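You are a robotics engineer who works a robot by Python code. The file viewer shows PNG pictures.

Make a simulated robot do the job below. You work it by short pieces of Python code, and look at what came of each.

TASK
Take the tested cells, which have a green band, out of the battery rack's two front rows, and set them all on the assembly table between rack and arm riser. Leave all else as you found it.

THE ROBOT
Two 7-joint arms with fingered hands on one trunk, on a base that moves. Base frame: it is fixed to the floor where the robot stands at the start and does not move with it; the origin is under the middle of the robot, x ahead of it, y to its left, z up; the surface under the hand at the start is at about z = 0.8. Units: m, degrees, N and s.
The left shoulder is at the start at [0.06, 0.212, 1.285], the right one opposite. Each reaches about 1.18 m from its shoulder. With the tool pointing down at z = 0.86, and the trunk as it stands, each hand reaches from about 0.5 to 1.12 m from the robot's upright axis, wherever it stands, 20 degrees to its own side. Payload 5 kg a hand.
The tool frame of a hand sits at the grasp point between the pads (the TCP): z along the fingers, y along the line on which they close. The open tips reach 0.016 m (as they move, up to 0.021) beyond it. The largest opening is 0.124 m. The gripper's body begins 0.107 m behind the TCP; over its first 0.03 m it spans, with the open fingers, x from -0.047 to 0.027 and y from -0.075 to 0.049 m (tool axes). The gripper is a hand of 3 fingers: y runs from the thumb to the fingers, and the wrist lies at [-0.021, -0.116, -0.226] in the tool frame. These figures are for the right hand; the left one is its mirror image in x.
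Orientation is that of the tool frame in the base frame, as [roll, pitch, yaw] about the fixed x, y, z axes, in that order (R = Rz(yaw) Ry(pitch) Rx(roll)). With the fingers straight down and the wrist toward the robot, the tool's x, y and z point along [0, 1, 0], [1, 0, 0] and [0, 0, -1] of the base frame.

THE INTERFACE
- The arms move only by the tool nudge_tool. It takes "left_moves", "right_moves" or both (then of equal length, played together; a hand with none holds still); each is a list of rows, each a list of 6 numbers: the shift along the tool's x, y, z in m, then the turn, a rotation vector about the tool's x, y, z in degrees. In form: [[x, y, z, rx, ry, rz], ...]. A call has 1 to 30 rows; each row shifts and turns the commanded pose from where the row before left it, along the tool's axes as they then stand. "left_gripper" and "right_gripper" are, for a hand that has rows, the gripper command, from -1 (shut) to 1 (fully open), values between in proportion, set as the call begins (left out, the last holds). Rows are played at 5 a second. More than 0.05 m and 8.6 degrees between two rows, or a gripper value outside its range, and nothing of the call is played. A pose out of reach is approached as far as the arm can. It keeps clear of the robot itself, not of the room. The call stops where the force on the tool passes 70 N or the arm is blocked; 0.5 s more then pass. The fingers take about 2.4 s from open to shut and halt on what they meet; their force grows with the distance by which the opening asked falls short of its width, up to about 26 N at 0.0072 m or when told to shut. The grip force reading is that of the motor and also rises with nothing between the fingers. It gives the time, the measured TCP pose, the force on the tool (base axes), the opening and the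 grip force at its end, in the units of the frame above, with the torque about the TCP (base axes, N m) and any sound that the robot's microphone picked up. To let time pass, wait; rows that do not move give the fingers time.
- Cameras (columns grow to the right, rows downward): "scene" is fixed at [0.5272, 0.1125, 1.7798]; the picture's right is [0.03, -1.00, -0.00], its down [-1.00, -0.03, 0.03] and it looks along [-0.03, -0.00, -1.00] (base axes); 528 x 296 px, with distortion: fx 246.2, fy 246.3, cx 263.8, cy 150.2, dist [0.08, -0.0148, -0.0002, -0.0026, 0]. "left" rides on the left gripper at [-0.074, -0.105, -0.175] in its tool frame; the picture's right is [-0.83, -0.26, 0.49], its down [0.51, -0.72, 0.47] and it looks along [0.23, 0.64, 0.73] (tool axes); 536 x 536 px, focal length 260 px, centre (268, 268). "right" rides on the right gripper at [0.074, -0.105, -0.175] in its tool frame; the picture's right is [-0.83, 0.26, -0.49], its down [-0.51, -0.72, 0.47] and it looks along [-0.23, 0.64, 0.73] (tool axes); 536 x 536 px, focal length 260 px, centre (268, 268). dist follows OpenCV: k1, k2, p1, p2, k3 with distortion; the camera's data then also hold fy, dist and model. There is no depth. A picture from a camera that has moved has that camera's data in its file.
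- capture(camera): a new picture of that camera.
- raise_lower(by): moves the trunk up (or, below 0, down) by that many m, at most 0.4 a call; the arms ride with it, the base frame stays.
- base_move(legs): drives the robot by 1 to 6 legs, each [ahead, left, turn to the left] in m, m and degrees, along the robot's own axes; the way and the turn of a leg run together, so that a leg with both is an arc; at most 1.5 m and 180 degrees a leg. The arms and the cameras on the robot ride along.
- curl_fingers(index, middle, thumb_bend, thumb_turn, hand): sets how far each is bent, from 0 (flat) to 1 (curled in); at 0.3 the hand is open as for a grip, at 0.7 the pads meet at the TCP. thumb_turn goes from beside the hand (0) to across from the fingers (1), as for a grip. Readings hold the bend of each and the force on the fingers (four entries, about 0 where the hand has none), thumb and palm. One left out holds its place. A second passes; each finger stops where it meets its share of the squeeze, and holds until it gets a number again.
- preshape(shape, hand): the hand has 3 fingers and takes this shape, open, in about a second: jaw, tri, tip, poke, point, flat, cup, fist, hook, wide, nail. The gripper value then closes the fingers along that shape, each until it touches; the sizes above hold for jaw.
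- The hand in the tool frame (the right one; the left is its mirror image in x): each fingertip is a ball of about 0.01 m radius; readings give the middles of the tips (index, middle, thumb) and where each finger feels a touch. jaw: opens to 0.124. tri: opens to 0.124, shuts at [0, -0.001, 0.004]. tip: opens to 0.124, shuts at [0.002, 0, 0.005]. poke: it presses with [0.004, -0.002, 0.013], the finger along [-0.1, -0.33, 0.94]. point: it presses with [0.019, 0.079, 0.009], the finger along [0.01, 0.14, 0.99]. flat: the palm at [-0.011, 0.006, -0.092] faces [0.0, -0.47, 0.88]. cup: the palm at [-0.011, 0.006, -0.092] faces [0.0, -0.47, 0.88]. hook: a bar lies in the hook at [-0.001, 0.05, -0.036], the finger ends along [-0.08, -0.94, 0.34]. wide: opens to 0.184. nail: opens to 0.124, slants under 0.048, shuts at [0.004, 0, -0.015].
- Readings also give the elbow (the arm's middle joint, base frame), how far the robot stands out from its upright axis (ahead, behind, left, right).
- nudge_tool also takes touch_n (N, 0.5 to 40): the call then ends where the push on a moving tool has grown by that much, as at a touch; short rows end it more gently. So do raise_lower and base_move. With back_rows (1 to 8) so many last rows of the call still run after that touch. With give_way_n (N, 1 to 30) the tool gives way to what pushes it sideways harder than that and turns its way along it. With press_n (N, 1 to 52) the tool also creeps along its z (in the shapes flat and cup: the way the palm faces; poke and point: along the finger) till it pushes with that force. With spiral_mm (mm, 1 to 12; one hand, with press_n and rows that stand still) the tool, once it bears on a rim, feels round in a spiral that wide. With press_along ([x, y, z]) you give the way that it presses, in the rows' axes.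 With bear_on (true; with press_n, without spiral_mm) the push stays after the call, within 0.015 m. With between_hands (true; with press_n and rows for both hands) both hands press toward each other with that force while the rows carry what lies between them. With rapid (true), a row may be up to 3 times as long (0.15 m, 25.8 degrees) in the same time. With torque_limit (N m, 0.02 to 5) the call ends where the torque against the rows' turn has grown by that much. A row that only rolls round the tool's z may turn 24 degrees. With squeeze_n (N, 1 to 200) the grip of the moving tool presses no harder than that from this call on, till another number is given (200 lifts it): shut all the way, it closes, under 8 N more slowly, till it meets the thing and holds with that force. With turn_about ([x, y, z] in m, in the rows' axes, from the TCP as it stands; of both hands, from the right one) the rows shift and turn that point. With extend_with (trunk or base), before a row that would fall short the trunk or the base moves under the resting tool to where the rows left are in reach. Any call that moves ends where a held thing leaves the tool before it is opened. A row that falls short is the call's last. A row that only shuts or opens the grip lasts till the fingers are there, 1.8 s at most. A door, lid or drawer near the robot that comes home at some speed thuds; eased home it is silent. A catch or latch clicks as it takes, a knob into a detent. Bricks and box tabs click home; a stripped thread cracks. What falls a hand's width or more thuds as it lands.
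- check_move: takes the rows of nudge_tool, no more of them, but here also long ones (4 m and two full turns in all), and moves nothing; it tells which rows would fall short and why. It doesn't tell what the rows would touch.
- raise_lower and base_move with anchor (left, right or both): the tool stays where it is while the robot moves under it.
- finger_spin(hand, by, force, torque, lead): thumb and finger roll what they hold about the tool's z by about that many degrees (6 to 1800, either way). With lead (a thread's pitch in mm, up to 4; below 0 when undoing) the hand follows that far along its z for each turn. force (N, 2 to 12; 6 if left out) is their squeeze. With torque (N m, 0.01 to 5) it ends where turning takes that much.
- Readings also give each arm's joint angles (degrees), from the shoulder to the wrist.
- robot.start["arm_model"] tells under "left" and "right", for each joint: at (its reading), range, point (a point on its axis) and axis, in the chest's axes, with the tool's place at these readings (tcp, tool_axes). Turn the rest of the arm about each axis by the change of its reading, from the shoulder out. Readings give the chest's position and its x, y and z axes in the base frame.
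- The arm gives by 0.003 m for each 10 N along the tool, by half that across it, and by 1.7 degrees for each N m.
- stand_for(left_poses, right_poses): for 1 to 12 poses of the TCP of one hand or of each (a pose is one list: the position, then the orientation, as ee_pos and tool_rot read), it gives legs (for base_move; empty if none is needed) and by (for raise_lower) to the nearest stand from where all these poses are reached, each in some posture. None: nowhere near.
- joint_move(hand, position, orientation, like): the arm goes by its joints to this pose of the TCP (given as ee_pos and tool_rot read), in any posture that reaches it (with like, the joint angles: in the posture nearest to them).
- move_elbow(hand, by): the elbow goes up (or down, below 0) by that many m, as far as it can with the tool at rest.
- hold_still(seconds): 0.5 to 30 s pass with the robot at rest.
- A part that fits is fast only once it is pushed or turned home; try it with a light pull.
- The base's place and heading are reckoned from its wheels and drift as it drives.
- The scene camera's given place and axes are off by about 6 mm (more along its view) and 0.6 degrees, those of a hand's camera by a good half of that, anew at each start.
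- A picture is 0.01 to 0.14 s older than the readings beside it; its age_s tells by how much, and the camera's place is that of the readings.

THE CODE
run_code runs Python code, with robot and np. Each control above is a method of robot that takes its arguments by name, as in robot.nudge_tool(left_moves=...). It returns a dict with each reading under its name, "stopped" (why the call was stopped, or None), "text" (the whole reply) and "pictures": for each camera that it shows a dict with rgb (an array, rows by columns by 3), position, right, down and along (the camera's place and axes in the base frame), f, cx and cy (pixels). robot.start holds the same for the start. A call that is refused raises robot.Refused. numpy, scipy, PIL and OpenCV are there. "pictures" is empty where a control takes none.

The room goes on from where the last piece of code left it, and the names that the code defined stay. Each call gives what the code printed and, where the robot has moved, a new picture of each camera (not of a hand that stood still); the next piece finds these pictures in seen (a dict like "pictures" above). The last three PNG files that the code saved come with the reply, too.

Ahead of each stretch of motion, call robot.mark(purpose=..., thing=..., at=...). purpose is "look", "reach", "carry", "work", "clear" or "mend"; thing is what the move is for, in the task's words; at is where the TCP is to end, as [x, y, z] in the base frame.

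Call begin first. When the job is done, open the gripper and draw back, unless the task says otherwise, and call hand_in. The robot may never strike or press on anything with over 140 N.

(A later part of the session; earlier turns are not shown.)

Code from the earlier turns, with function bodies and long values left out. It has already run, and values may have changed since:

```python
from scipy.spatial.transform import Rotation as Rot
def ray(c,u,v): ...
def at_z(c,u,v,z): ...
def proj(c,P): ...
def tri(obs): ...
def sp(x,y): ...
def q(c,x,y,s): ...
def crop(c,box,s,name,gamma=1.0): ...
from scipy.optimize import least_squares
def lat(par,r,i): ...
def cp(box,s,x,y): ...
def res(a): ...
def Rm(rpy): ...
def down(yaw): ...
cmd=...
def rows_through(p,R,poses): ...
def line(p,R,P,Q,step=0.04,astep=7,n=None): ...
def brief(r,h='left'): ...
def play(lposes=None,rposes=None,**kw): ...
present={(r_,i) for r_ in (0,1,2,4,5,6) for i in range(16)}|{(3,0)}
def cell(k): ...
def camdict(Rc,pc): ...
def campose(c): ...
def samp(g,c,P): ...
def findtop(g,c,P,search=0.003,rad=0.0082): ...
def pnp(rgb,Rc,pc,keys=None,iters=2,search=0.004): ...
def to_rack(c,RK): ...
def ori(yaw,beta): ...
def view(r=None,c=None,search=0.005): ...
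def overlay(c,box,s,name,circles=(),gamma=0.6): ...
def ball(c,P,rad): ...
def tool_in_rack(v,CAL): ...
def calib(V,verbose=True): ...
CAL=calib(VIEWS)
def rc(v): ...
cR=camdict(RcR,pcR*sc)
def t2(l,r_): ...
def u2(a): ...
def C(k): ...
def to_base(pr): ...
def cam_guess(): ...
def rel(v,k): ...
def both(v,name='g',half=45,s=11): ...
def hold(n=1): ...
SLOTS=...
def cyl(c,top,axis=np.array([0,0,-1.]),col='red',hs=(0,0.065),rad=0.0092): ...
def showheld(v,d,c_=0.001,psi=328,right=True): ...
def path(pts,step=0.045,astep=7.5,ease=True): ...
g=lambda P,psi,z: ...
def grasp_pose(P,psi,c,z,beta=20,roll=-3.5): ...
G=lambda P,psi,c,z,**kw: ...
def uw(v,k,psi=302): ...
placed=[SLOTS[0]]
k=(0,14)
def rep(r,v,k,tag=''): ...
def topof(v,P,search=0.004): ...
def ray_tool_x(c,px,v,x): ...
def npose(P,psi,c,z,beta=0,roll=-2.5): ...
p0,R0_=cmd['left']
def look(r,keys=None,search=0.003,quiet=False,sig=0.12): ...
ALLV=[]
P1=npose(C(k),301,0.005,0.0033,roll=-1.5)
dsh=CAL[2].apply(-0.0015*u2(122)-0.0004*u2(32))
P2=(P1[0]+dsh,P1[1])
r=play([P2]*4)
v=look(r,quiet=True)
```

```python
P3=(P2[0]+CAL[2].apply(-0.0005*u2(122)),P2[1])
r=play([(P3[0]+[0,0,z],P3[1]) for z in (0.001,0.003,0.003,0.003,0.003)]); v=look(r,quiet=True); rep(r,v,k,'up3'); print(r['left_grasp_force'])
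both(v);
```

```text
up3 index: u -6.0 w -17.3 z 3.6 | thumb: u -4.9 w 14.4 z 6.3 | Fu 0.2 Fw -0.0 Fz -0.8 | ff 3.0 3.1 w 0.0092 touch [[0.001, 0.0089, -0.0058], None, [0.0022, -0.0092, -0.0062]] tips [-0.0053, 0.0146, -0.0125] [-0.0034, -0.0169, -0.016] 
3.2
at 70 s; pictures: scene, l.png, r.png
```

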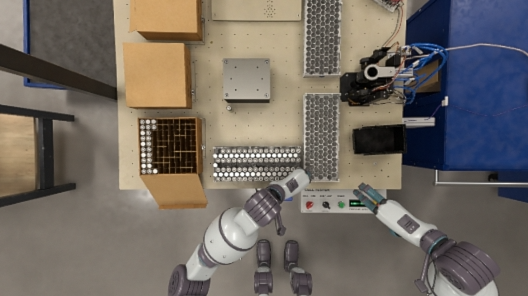

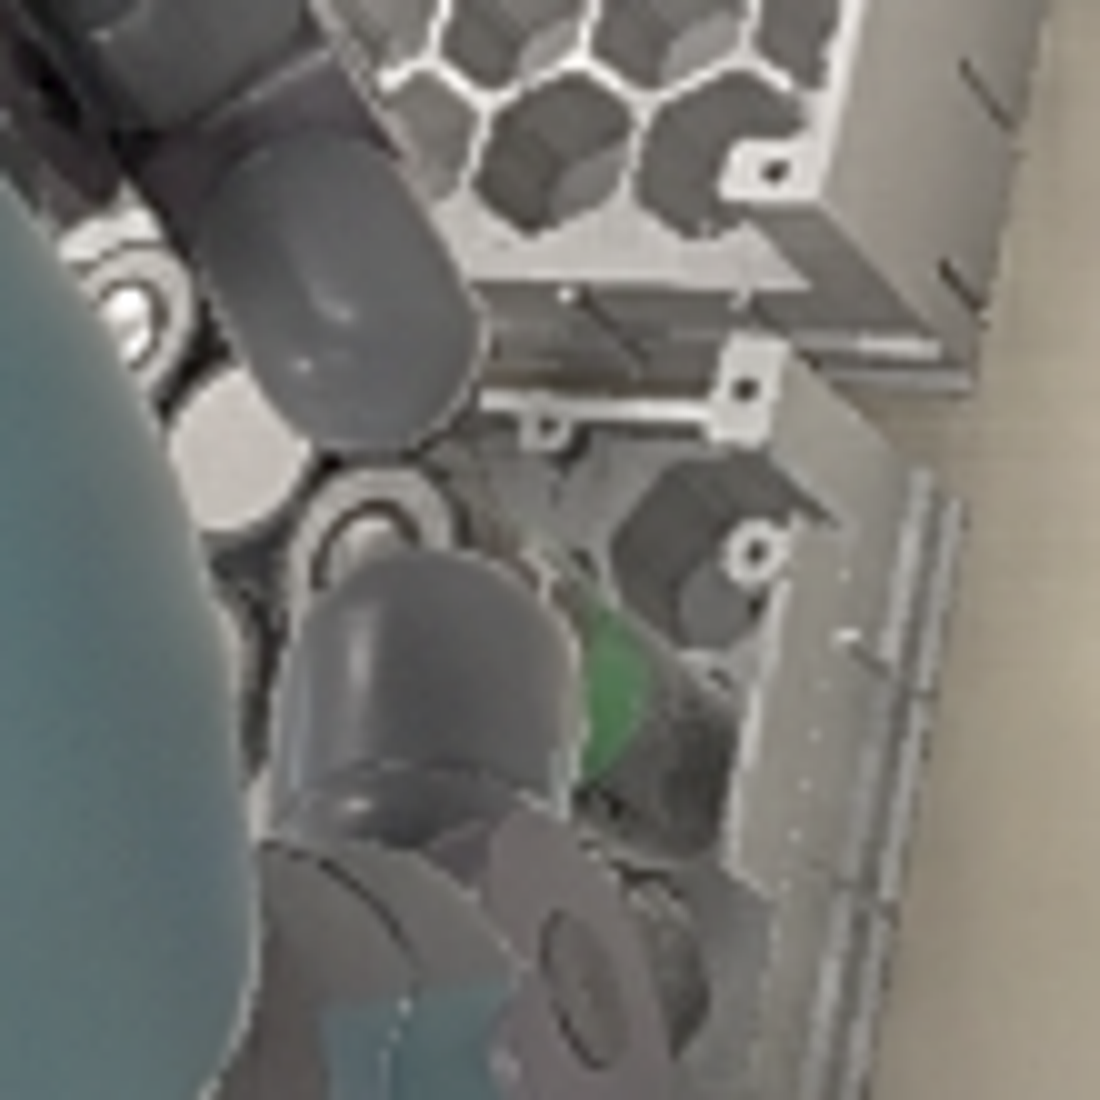

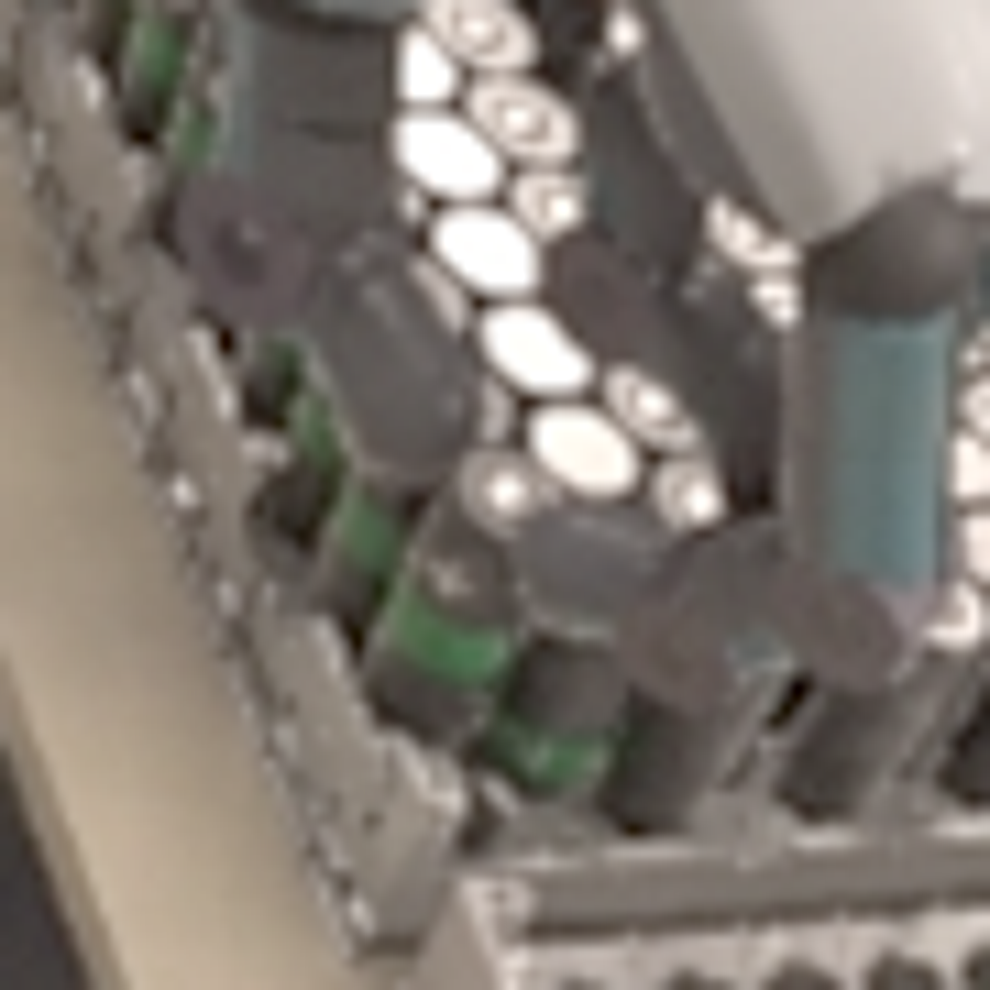

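```python
r=play([(P3[0]+[0,0,z],P3[1]) for z in (0.005,0.008,0.012,0.016,0.020,0.020,0.020,0.020)]); v=look(r,quiet=True); rep(r,v,k,'up20'); print(r['left_grasp_force'])
both(v);
```

```text
up20 index: u -6.4 w -17.0 z 21.0 | thumb: u -5.4 w 14.6 z 23.7 | Fu -0.1 Fw -0.1 Fz -0.3 | ff 3.1 3.1 w 0.0092 touch [[0.0003, 0.0087, -0.0062], None, [0.0022, -0.0086, -0.006]] tips [-0.0053, 0.0146, -0.0125] [-0.0034, -0.0169, -0.016] 
2.9
at 72 s; pictures: scene, left, l.png, r.png
```

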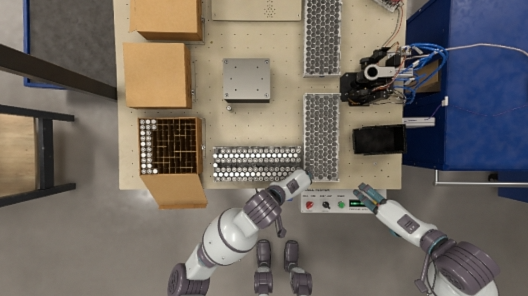

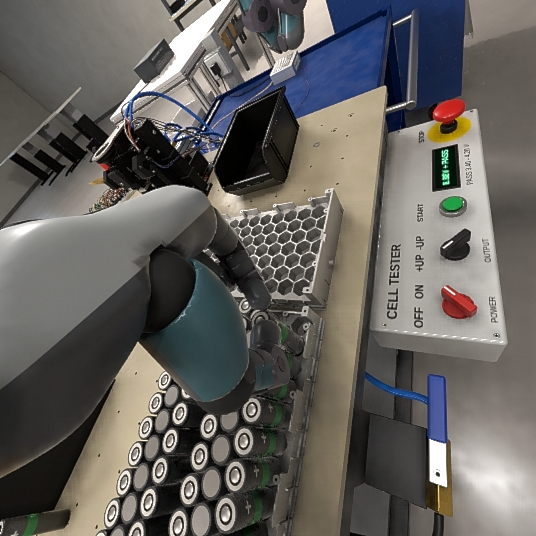

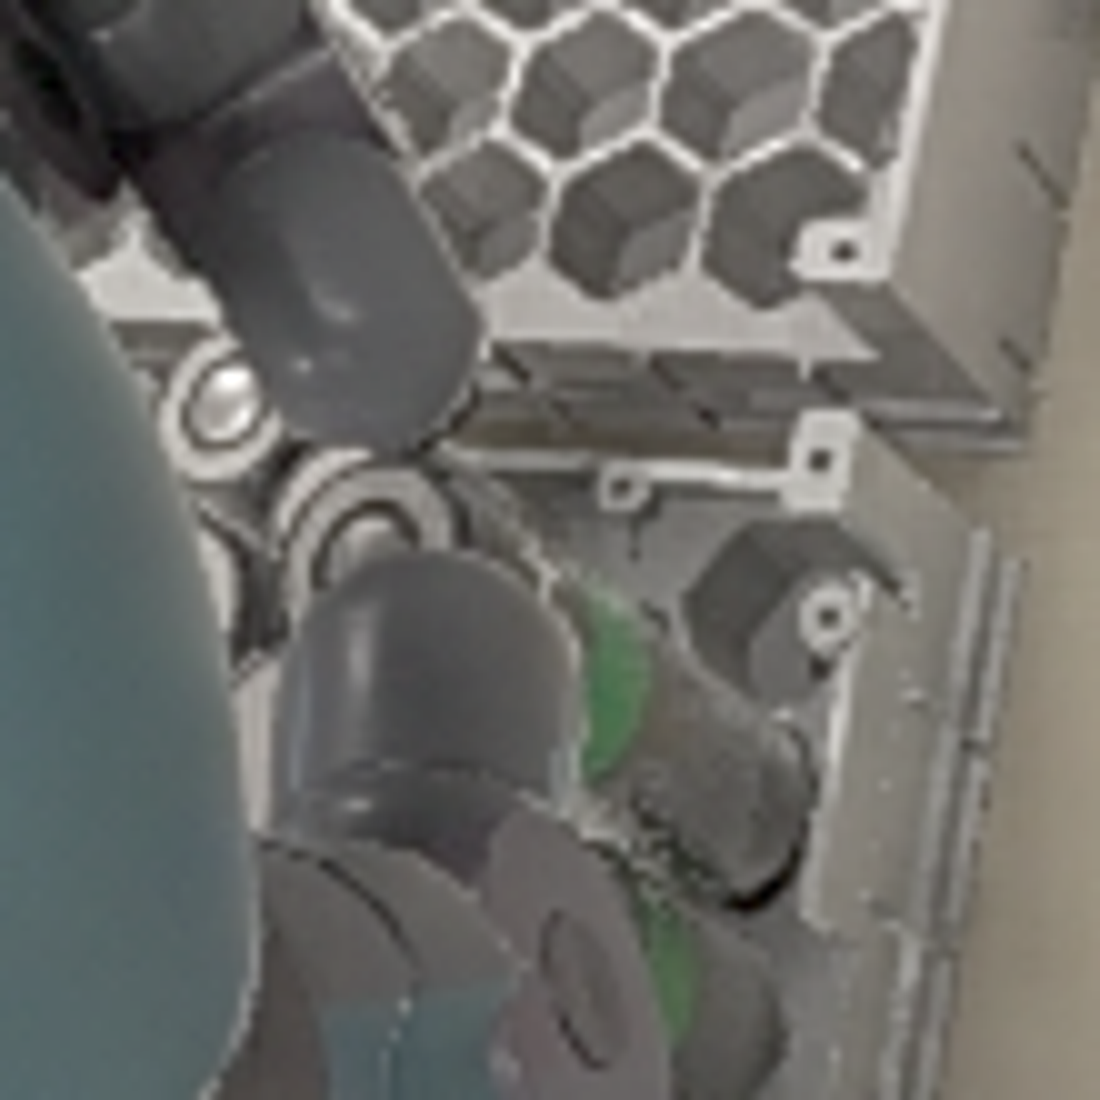

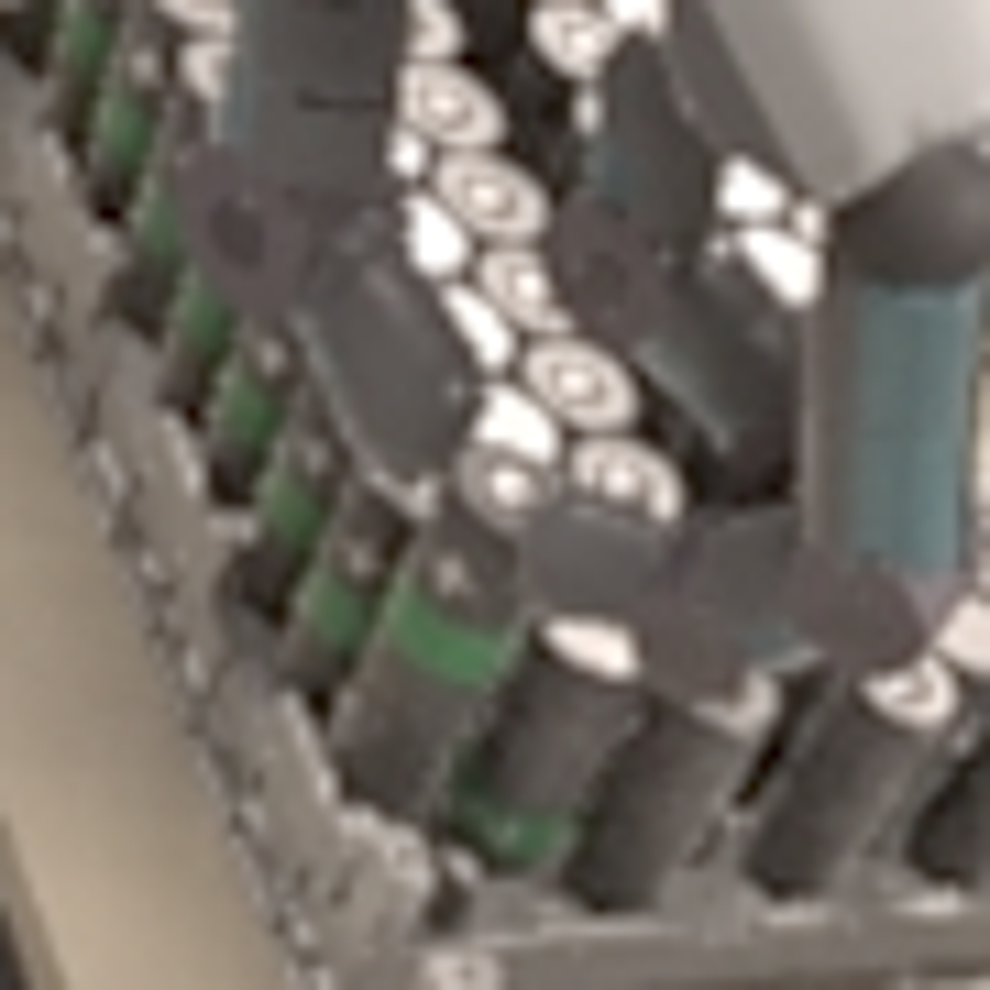

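```python
uv=proj(cR,v['tips'][[0,2]].mean(0))[0].round().astype(int); box=(uv[0]-45,uv[1]-45)
for nm,px,xs in (('mid DIP',(607,275),(0.002,0.005)),('index DIP',(690,660),(-0.0135,-0.015)),('index PIP',(850,610),(-0.014,)),('index MCP',(930,215),(-0.005,-0.014))):
    for x in xs: 
        a,d_=ray_tool_x(cR,cp(box,11,*px),v,x); print(nm,(a*1e3).round(1))
print(r['left_fingertips'])
Sx=robot.capture(camera='scene')['pictures']['scene']
crop(Sx,(200,50,340,210),8,'s.png')
```

```text
mid DIP [  2.   -2.  -50.2]
mid DIP [  5.   -3.1 -47.9]
index DIP [-13.5  34.7 -20.3]
index DIP [-15.   35.1 -21.6]
index PIP [-14.   50.5 -44.9]
index MCP [ -5.   33.7 -92.4]
index MCP [-14.  36. -98.]
[[-0.0053, 0.0146, -0.0125], [0.0124, -0.0044, -0.0653], [-0.0034, -0.0169, -0.016]]
at 72 s; pictures: s.png
```

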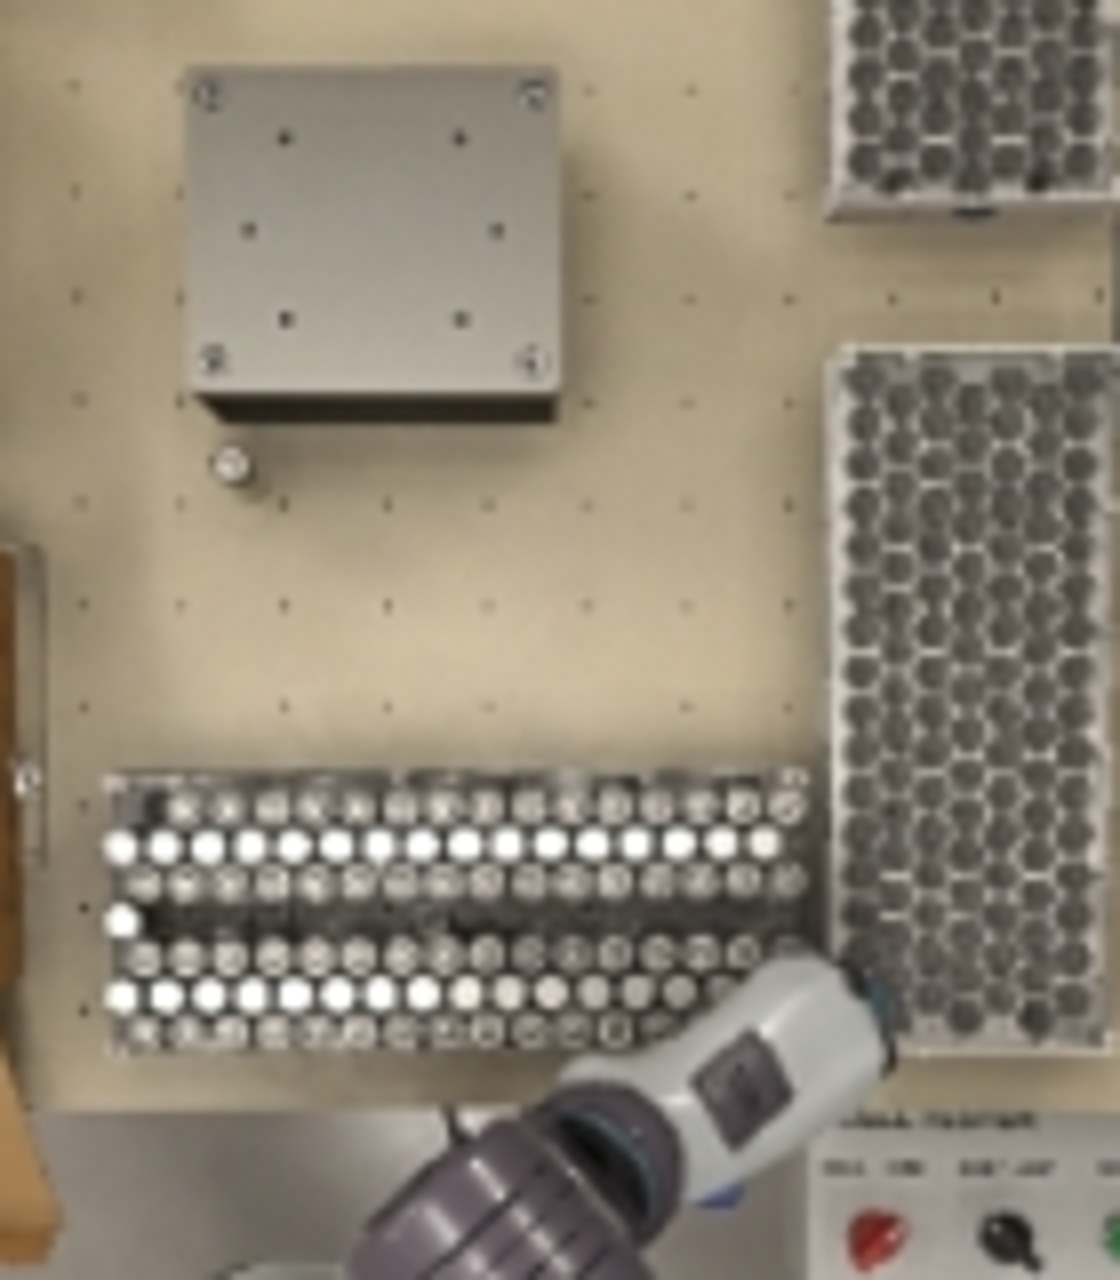

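```python
S1_=np.array([0.2605,-0.0435,0])
SLOTS=[S1_]+[np.array([0.247,-0.04425-0.0265*j,0]) for j in range(1,6)]
for x,ys in ((0.223,[-0.031-0.0265*j for j in range(7)]),(0.199,[-0.04425-0.0265*j for j in range(6)]),(0.175,[-0.031-0.0265*j for j in range(7)]),(0.151,[-0.04425-0.0265*j for j in range(6)])):
    SLOTS+=[np.array([x,y,0]) for y in ys]
present.discard(k)
def shifted(Pg,k,P,dz):
    """grasp pose Pg of rack cell k, moved so that the cell is over P and dz higher"""
    d=np.array([P[0],P[1],0])-C(k)*[1,1,0]; return (Pg[0]+CAL[2].apply(d)+[0,0,dz],Pg[1])
S=SLOTS[1]
robot.mark(purpose="carry",thing="tested cell",at=shifted(P3,k,S,-0.004)[0].round(4).tolist())
ck=C(k); dirn=(S-ck)/np.linalg.norm(S-ck)
pts=[shifted(P3,k,ck-0.002*u2(30),0.045),shifted(P3,k,ck,0.074),shifted(P3,k,ck+0.025*dirn,0.084),shifted(P3,k,S-0.04*dirn,0.082),shifted(P3,k,S-0.003*dirn,0.06),shifted(P3,k,S,0.03),shifted(P3,k,S,0.002)]
ps=path(pts,step=0.028); print(len(ps))
r=play(ps); v=look(r,search=0.004); rep(r,v,k); both(v);
```

```text
20
 view n 16 err 0.16 cmd-true mm [ 0.4  1.9 -0.5] rot [-0.08 -0.01 -0.07]
 index: u 311.5 w 25.9 z 4.5 | thumb: u 312.6 w 57.8 z 5.5 | Fu -0.7 Fw 1.4 Fz -1.3 | ff 2.9 2.9 w 0.0098 touch [[0.0012, 0.0091, -0.0052], [0.0246, 0.0407, -0.0353], [0.0015, -0.0088, -0.0059]] tips [-0.0053, 0.0149, -0.0141] [-0.0034, -0.0169, -0.016]
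at 76 s; pictures: scene, left, l.png, r.png
```

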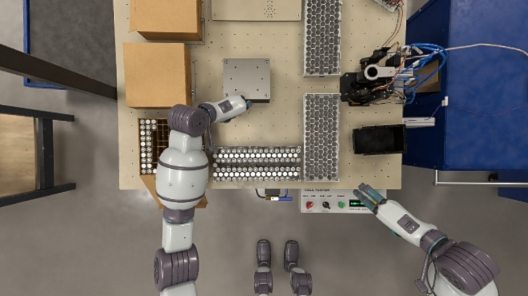

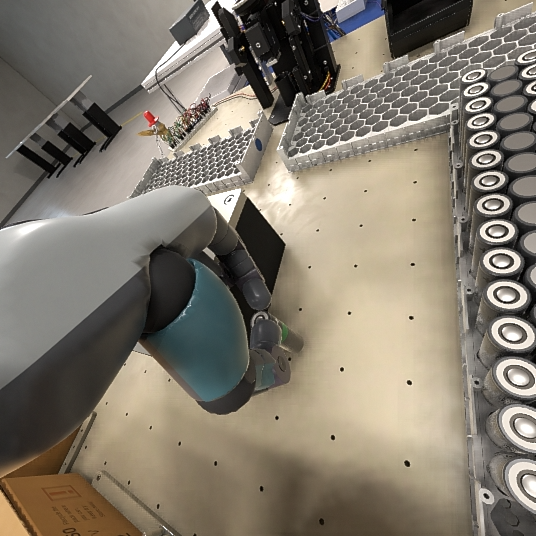

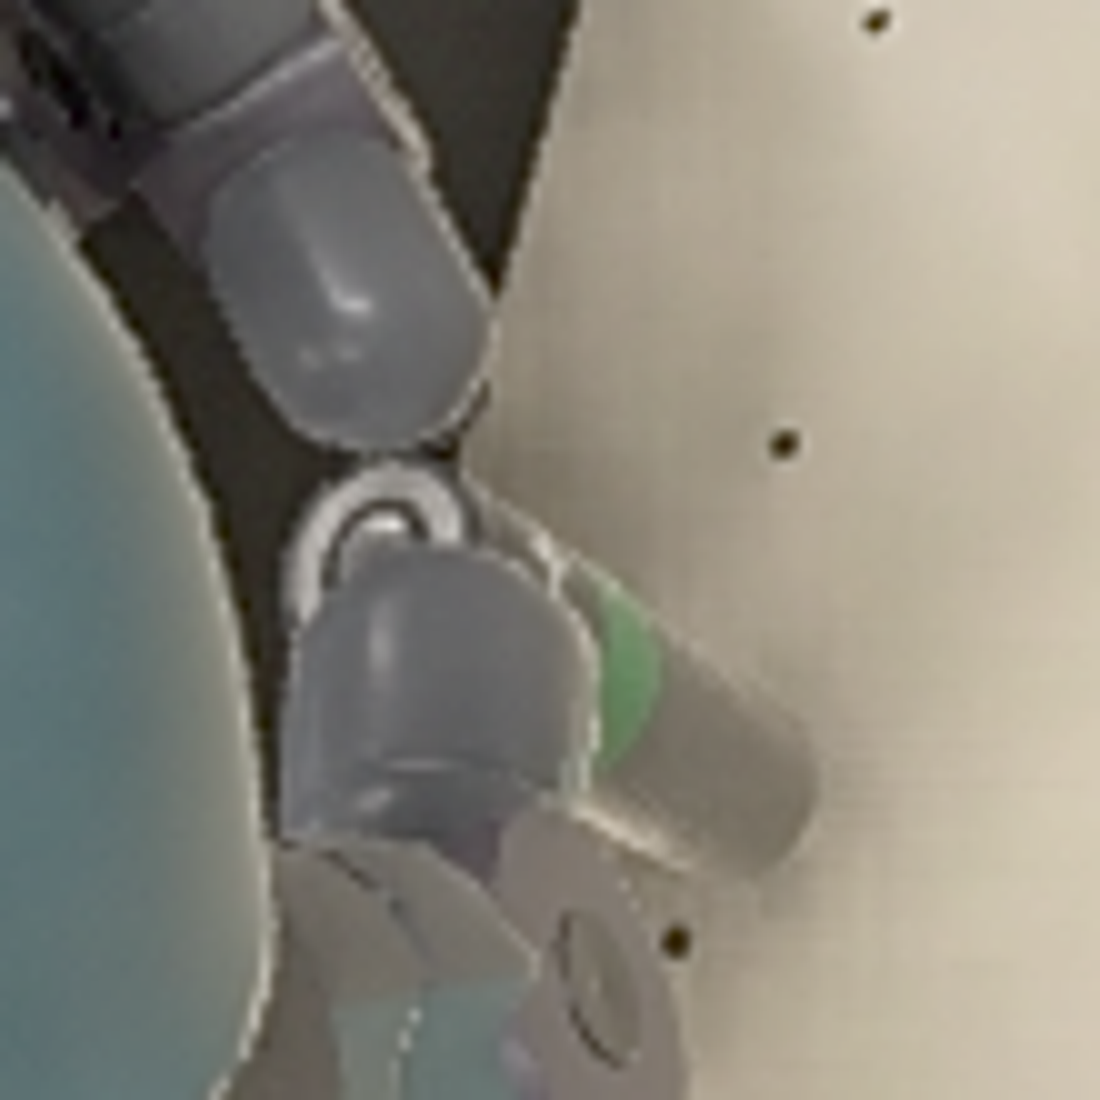

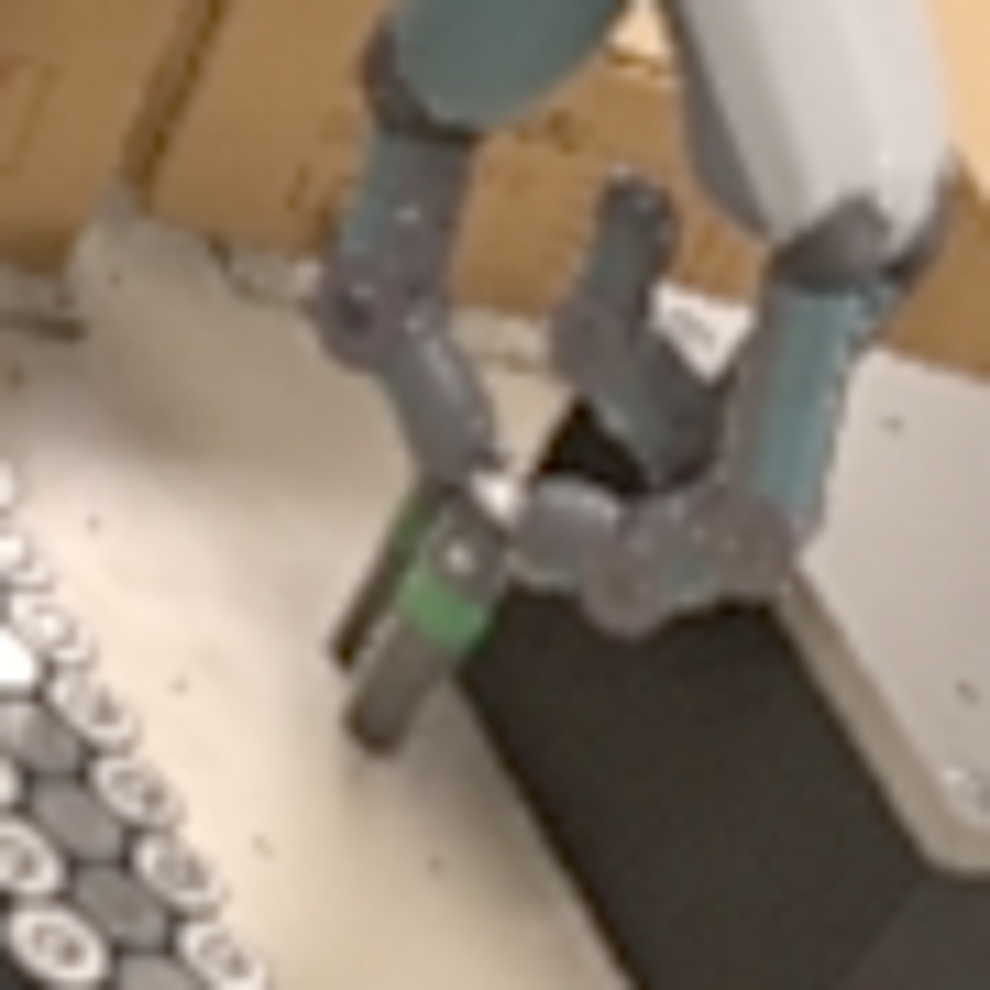

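```python
SLOTS=[S1_]+[np.array([0.241,-0.04425-0.0265*j,0]) for j in range(1,6)]
for x,ys in ((0.2178,[-0.031-0.0265*j for j in range(7)]),(0.1946,[-0.04425-0.0265*j for j in range(6)]),(0.1714,[-0.031-0.0265*j for j in range(7)]),(0.1482,[-0.04425-0.0265*j for j in range(6)])):
    SLOTS+=[np.array([x,y,0]) for y in ys]
S=SLOTS[1]
r=play([shifted(P3,k,S,0.001)]); brief(r)
r=play([shifted(P3,k,S,z) for z in (-0.001,-0.002,-0.003,-0.004,-0.005,-0.006,-0.007)],touch_n=1.8); brief(r); print(np.array(r['left_ee_pos'])-shifted(P3,k,S,0)[0])
v=look(r,search=0.004); both(v);
```

```text
t 77.0 stop None pos [0.6312, 0.2172, 0.8603] [178.6, 0.1, 35.2] F [-1.1, 0.3, -0.6] w 0.009 gf 3.1 ff [3.3, 0.1, 0.0, 0.0, 3.1, 0.0] tips [[-0.0053, 0.0153, -0.0128], [0.0122, -0.0039, -0.0677], [-0.0034, -0.0169, -0.016]]
    left_touch [[0.0011, 0.0086, -0.0057], None, [0.002, -0.0091, -0.0049]]
t 78.6 stop stopped in row 6 (left hand): the force on the tool changed by as much as was asked; the commanded pose now lies on the row's line, as far along as the tool got pos [0.6325, 0.2168, 0.8556] [178.6, 0.2, 35.2] F [0.0, -0.1, -0.5] w 0.009 gf 3.0 ff [3.5, 0.0, 0.0, 0.0, 3.4, 0.1] tips [[-0.0053, 0.0153, -0.0128], [0.0114, -0.0045, -0.065], [-0.0034, -0.0169, -0.016]]
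    left_touch [[-0.0006, 0.0088, -0.0054], None, [0.002, -0.0092, -0.0063]]
[ 2.22202658e-05  8.46777586e-04 -3.12041280e-03]
 view n 20 err 0.16 cmd-true mm [ 0.1  2.1 -0.4] rot [ 0.04 -0.02 -0.08]
at 79 s; pictures: scene, left, l.png, r.png
```

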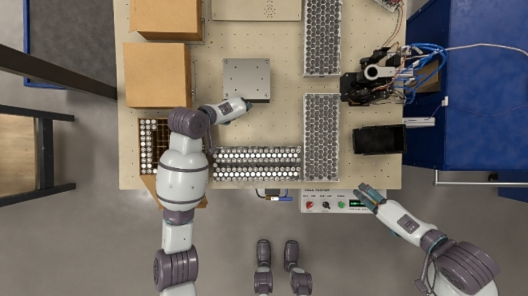

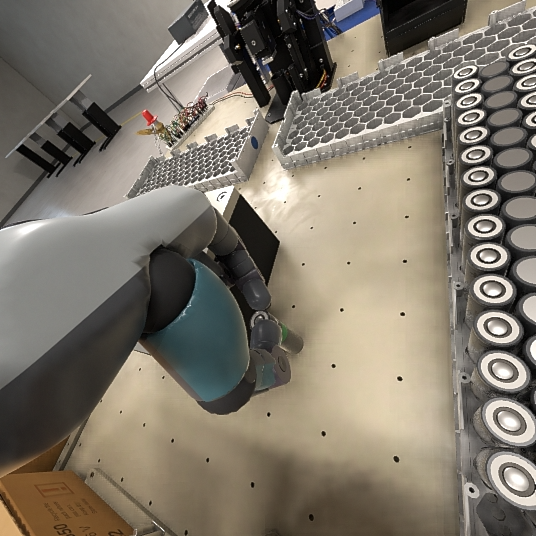

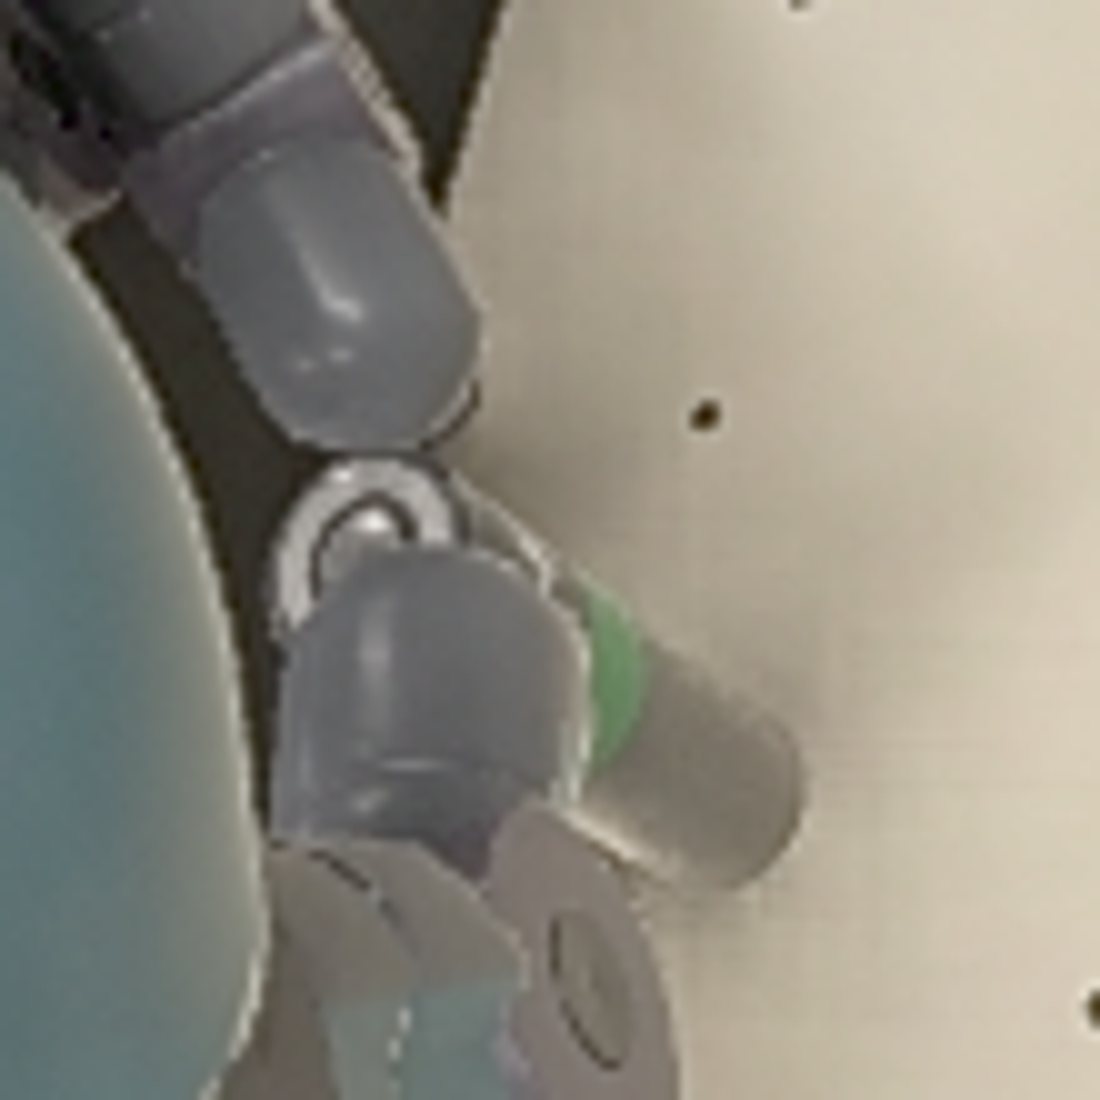

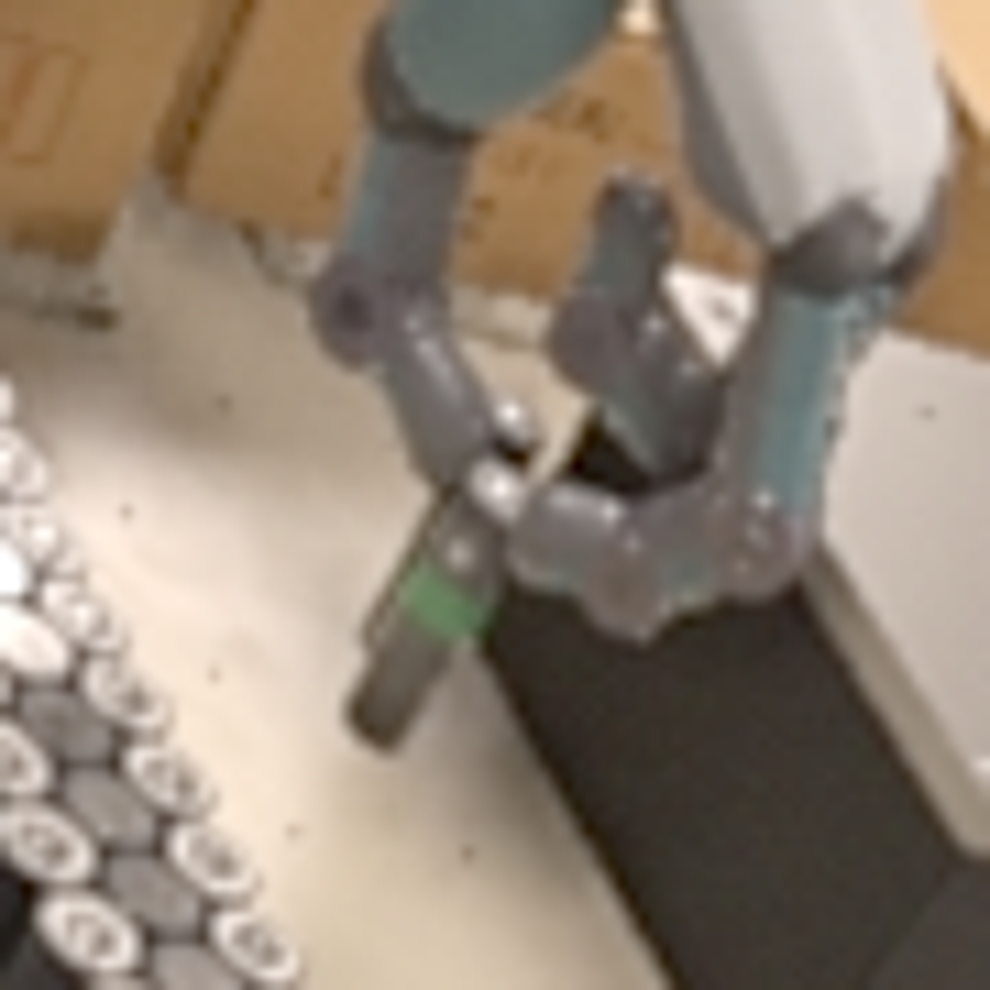

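```python
def gpose(k,z,c=0.0054,w=-0.0022,psi=301,roll=-1.5):
    return npose(C(k)+w*u2(psi+180),psi,c,z,roll=roll)
def moved(P,d): return (P[0]+CAL[2].apply(np.array(d,float)),P[1])
OPEN=-0.71; ZG=0.0033
cmd['left']=[np.array([*shifted(P3,k,S,0)[0][:2],r['left_ee_pos'][2]-0.0003]),P3[1]]
robot.mark(purpose="clear",thing="tested cell",at=(cmd['left'][0]+[0,0,0.02]).round(4).tolist())
r=play(hold(1),left_gripper=OPEN); brief(r)
placed.append(S)
k=(0,13); here=tuple(cmd['left'])
robot.mark(purpose="reach",thing="tested cell",at=gpose(k,ZG)[0].round(4).tolist())
dirn=(C(k)-S)/np.linalg.norm(C(k)-S)
ps=path([moved(here,[-0.001,-0.0005,0.012]),moved(here,0.03*dirn+[0,0,0.028]),moved(gpose(k,0.028),-0.03*dirn),gpose(k,0.0135)],step=0.04); print(len(ps))
r=play(ps); v=look(r); rep(r,v,k); OFF=v['off'].copy()
r=play([gpose(k,0.008,c=0.006),gpose(k,ZG),gpose(k,ZG),gpose(k,ZG)]); v=look(r); rep(r,v,k); both(v);
```

```text
t 79.9 stop None pos [0.6325, 0.2166, 0.856] [178.6, 0.1, 35.2] F [0.4, -0.3, 0.7] w 0.0189 gf 0.0 ff [0.0, 0.0, 0.1, 0.0, 0.1, 0.0] tips [[-0.0048, 0.0193, -0.0139], [0.0114, -0.0036, -0.0575], [-0.0028, -0.0203, -0.0169]]
    left_mean force [-0.1, -0.09, -0.28]
    right_mean force [-0.01, 0.17, 0.35]
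11
 view n 24 err 0.31 cmd-true mm [ 0.2  1.2 -1.8] rot [ 0.03  0.01 -0.02]
 index: u -6.1 w -22.0 z 13.9 | thumb: u -5.1 w 17.7 z 15.8 | Fu -0.7 Fw -0.3 Fz -0.5 | ff 0.1 0.1 w 0.0189 touch None tips [-0.0048, 0.0193, -0.0139] [-0.0028, -0.0203, -0.0169] 
 view n 23 err 0.32 cmd-true mm [ 0.3  0.6 -2.6] rot [-0.03 -0.04 -0.  ]
 index: u -5.8 w -20.6 z 3.6 | thumb: u -4.4 w 18.4 z 5.2 | Fu -0.3 Fw 0.2 Fz 4.4 | ff 5.0 0.0 w 0.0188 touch [[-0.0037, 0.0254, -0.0091], None, None] tips [-0.0052, 0.0186, -0.0142] [-0.0028, -0.0203, -0.0169]
at 84 s; pictures: scene, left, l.png, r.png
```

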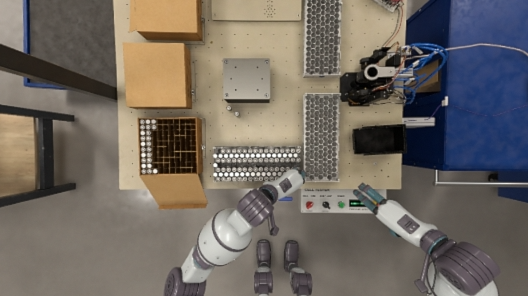

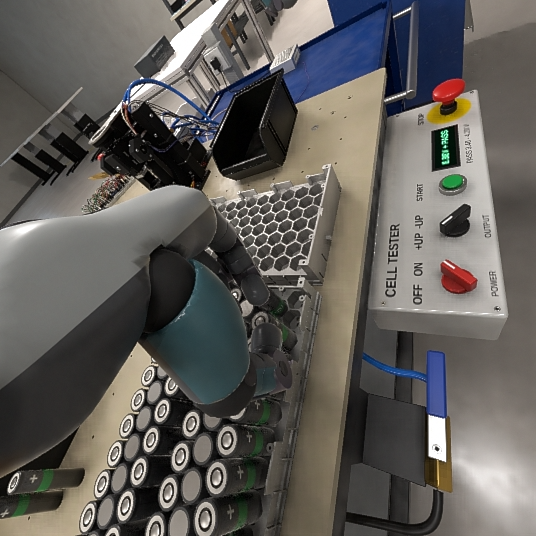

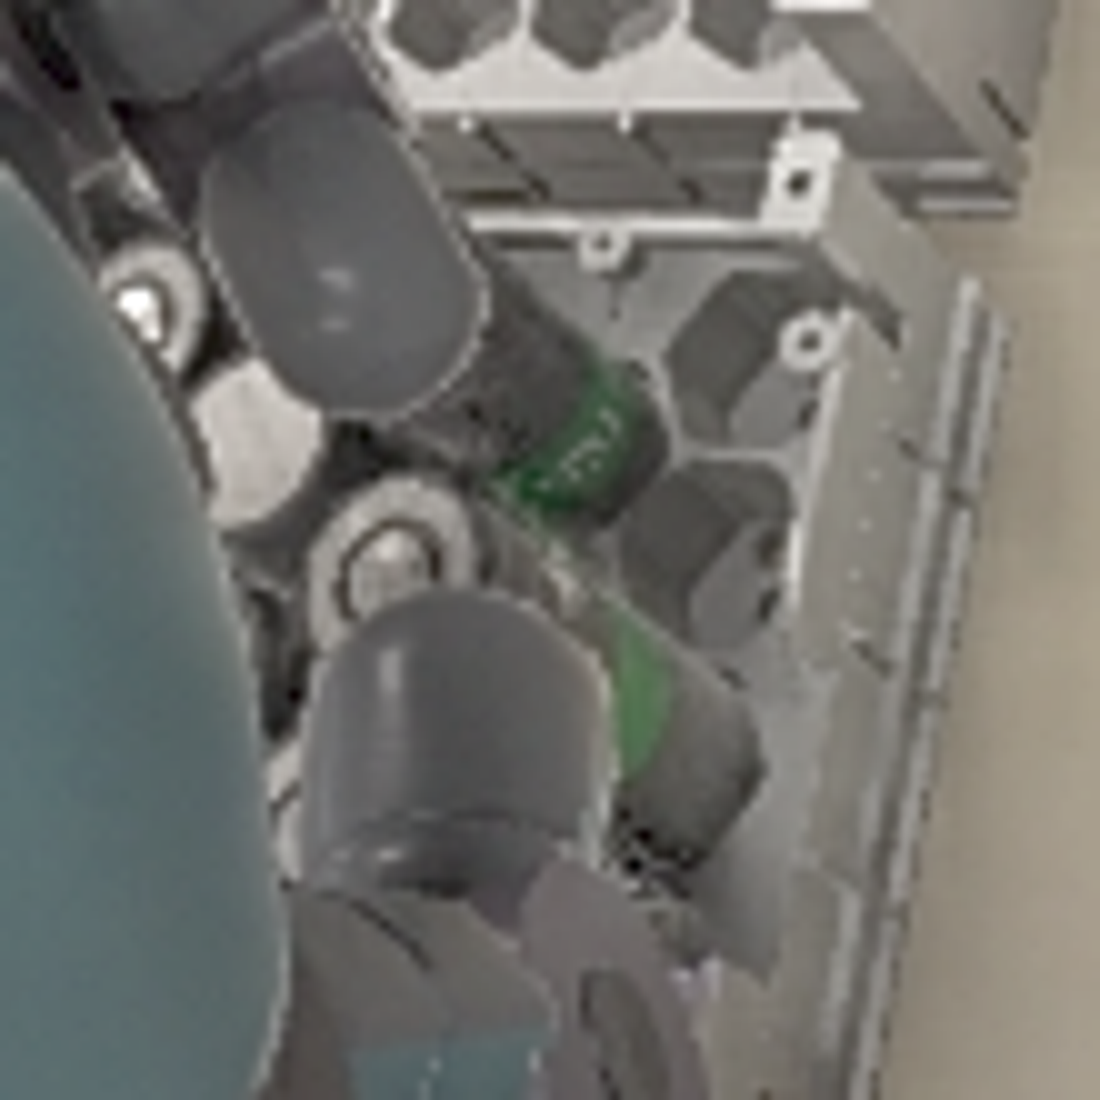

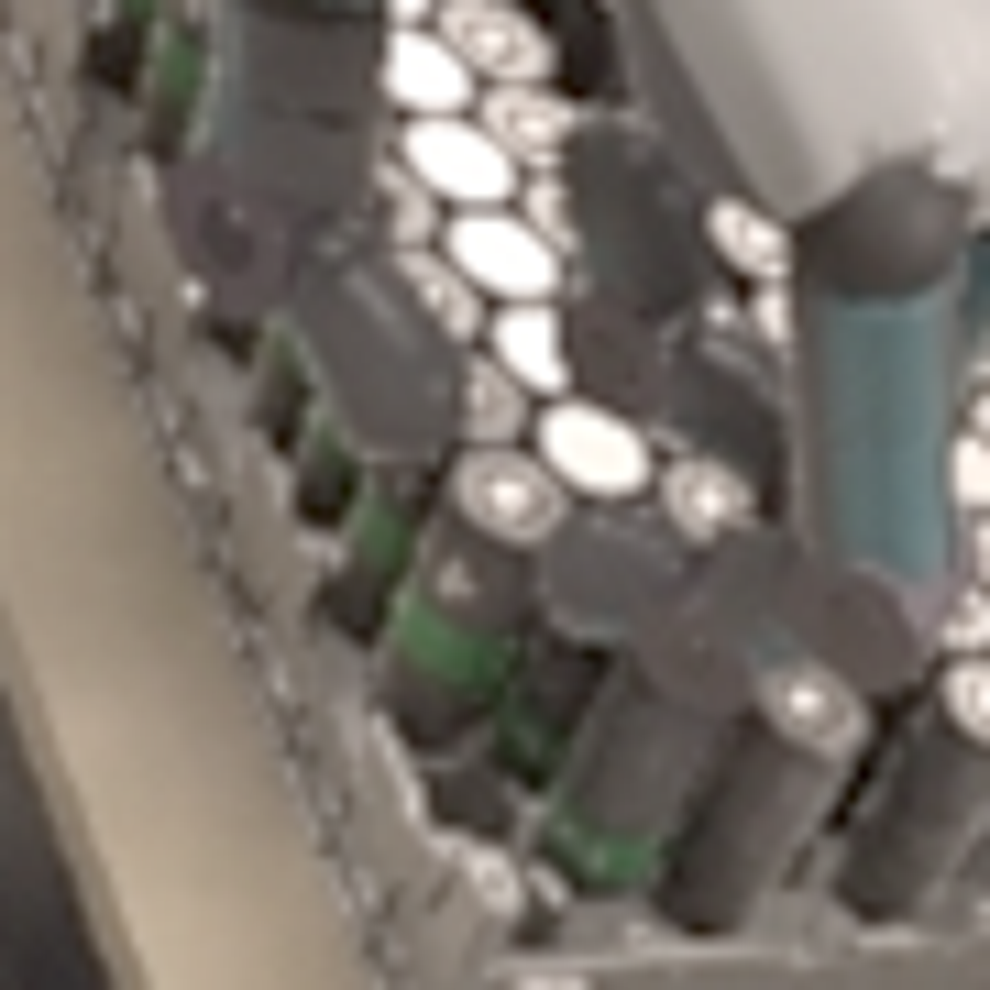

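```python
OPEN=-0.765
r=play([gpose(k,ZG+0.0008,w=-0.0016),gpose(k,ZG+0.0008,w=-0.0015),gpose(k,ZG+0.0008,w=-0.0015),gpose(k,ZG+0.0008,w=-0.0015)],left_gripper=OPEN); v=look(r); rep(r,v,k)
Pg=gpose(k,ZG+0.0006,w=-0.0022)
r=play([Pg],left_gripper=-1,squeeze_n=5); rep(r,v,k,'shut'); print(r['left_grasp_force'])
r=play([Pg]*3); v=look(r); rep(r,v,k,'shut'); print(r['left_grasp_force']); both(v);
```

```text
view n 23 err 0.3 cmd-true mm [ 0.2  1.1 -1.9] rot [ 0.    0.02 -0.04]
 index: u -5.9 w -18.3 z 4.6 | thumb: u -4.7 w 14.7 z 5.5 | Fu -0.2 Fw 0.8 Fz 0.8 | ff 1.5 1.5 w 0.0133 touch [[0.0002, 0.0128, -0.007], None, [0.0023, -0.0106, -0.0065]] tips [-0.005, 0.0164, -0.0152] [-0.0029, -0.0165, -0.0169] 
shut index: u -5.9 w -18.3 z 4.6 | thumb: u -4.7 w 14.7 z 5.5 | Fu -0.7 Fw 1.1 Fz 3.3 | ff 7.1 4.9 w 0.0126 touch [[-0.0008, 0.0158, -0.0065], None, [0.0023, -0.0101, -0.0056]] tips [-0.005, 0.015, -0.0157] [-0.0026, -0.0183, -0.0166] 
5.4
 view n 23 err 0.29 cmd-true mm [ 0.1  0.7 -1.9] rot [-0.01  0.01 -0.05]
shut index: u -5.7 w -17.5 z 4.2 | thumb: u -4.6 w 14.5 z 4.0 | Fu -0.7 Fw 1.2 Fz 2.5 | ff 6.9 4.9 w 0.0125 touch [[-0.0014, 0.0155, -0.0078], None, [0.0038, -0.0098, -0.0063]] tips [-0.0051, 0.0153, -0.0151] [-0.0032, -0.0167, -0.0157] 
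5.2
at 87 s; pictures: scene, left, l.png, r.png
```

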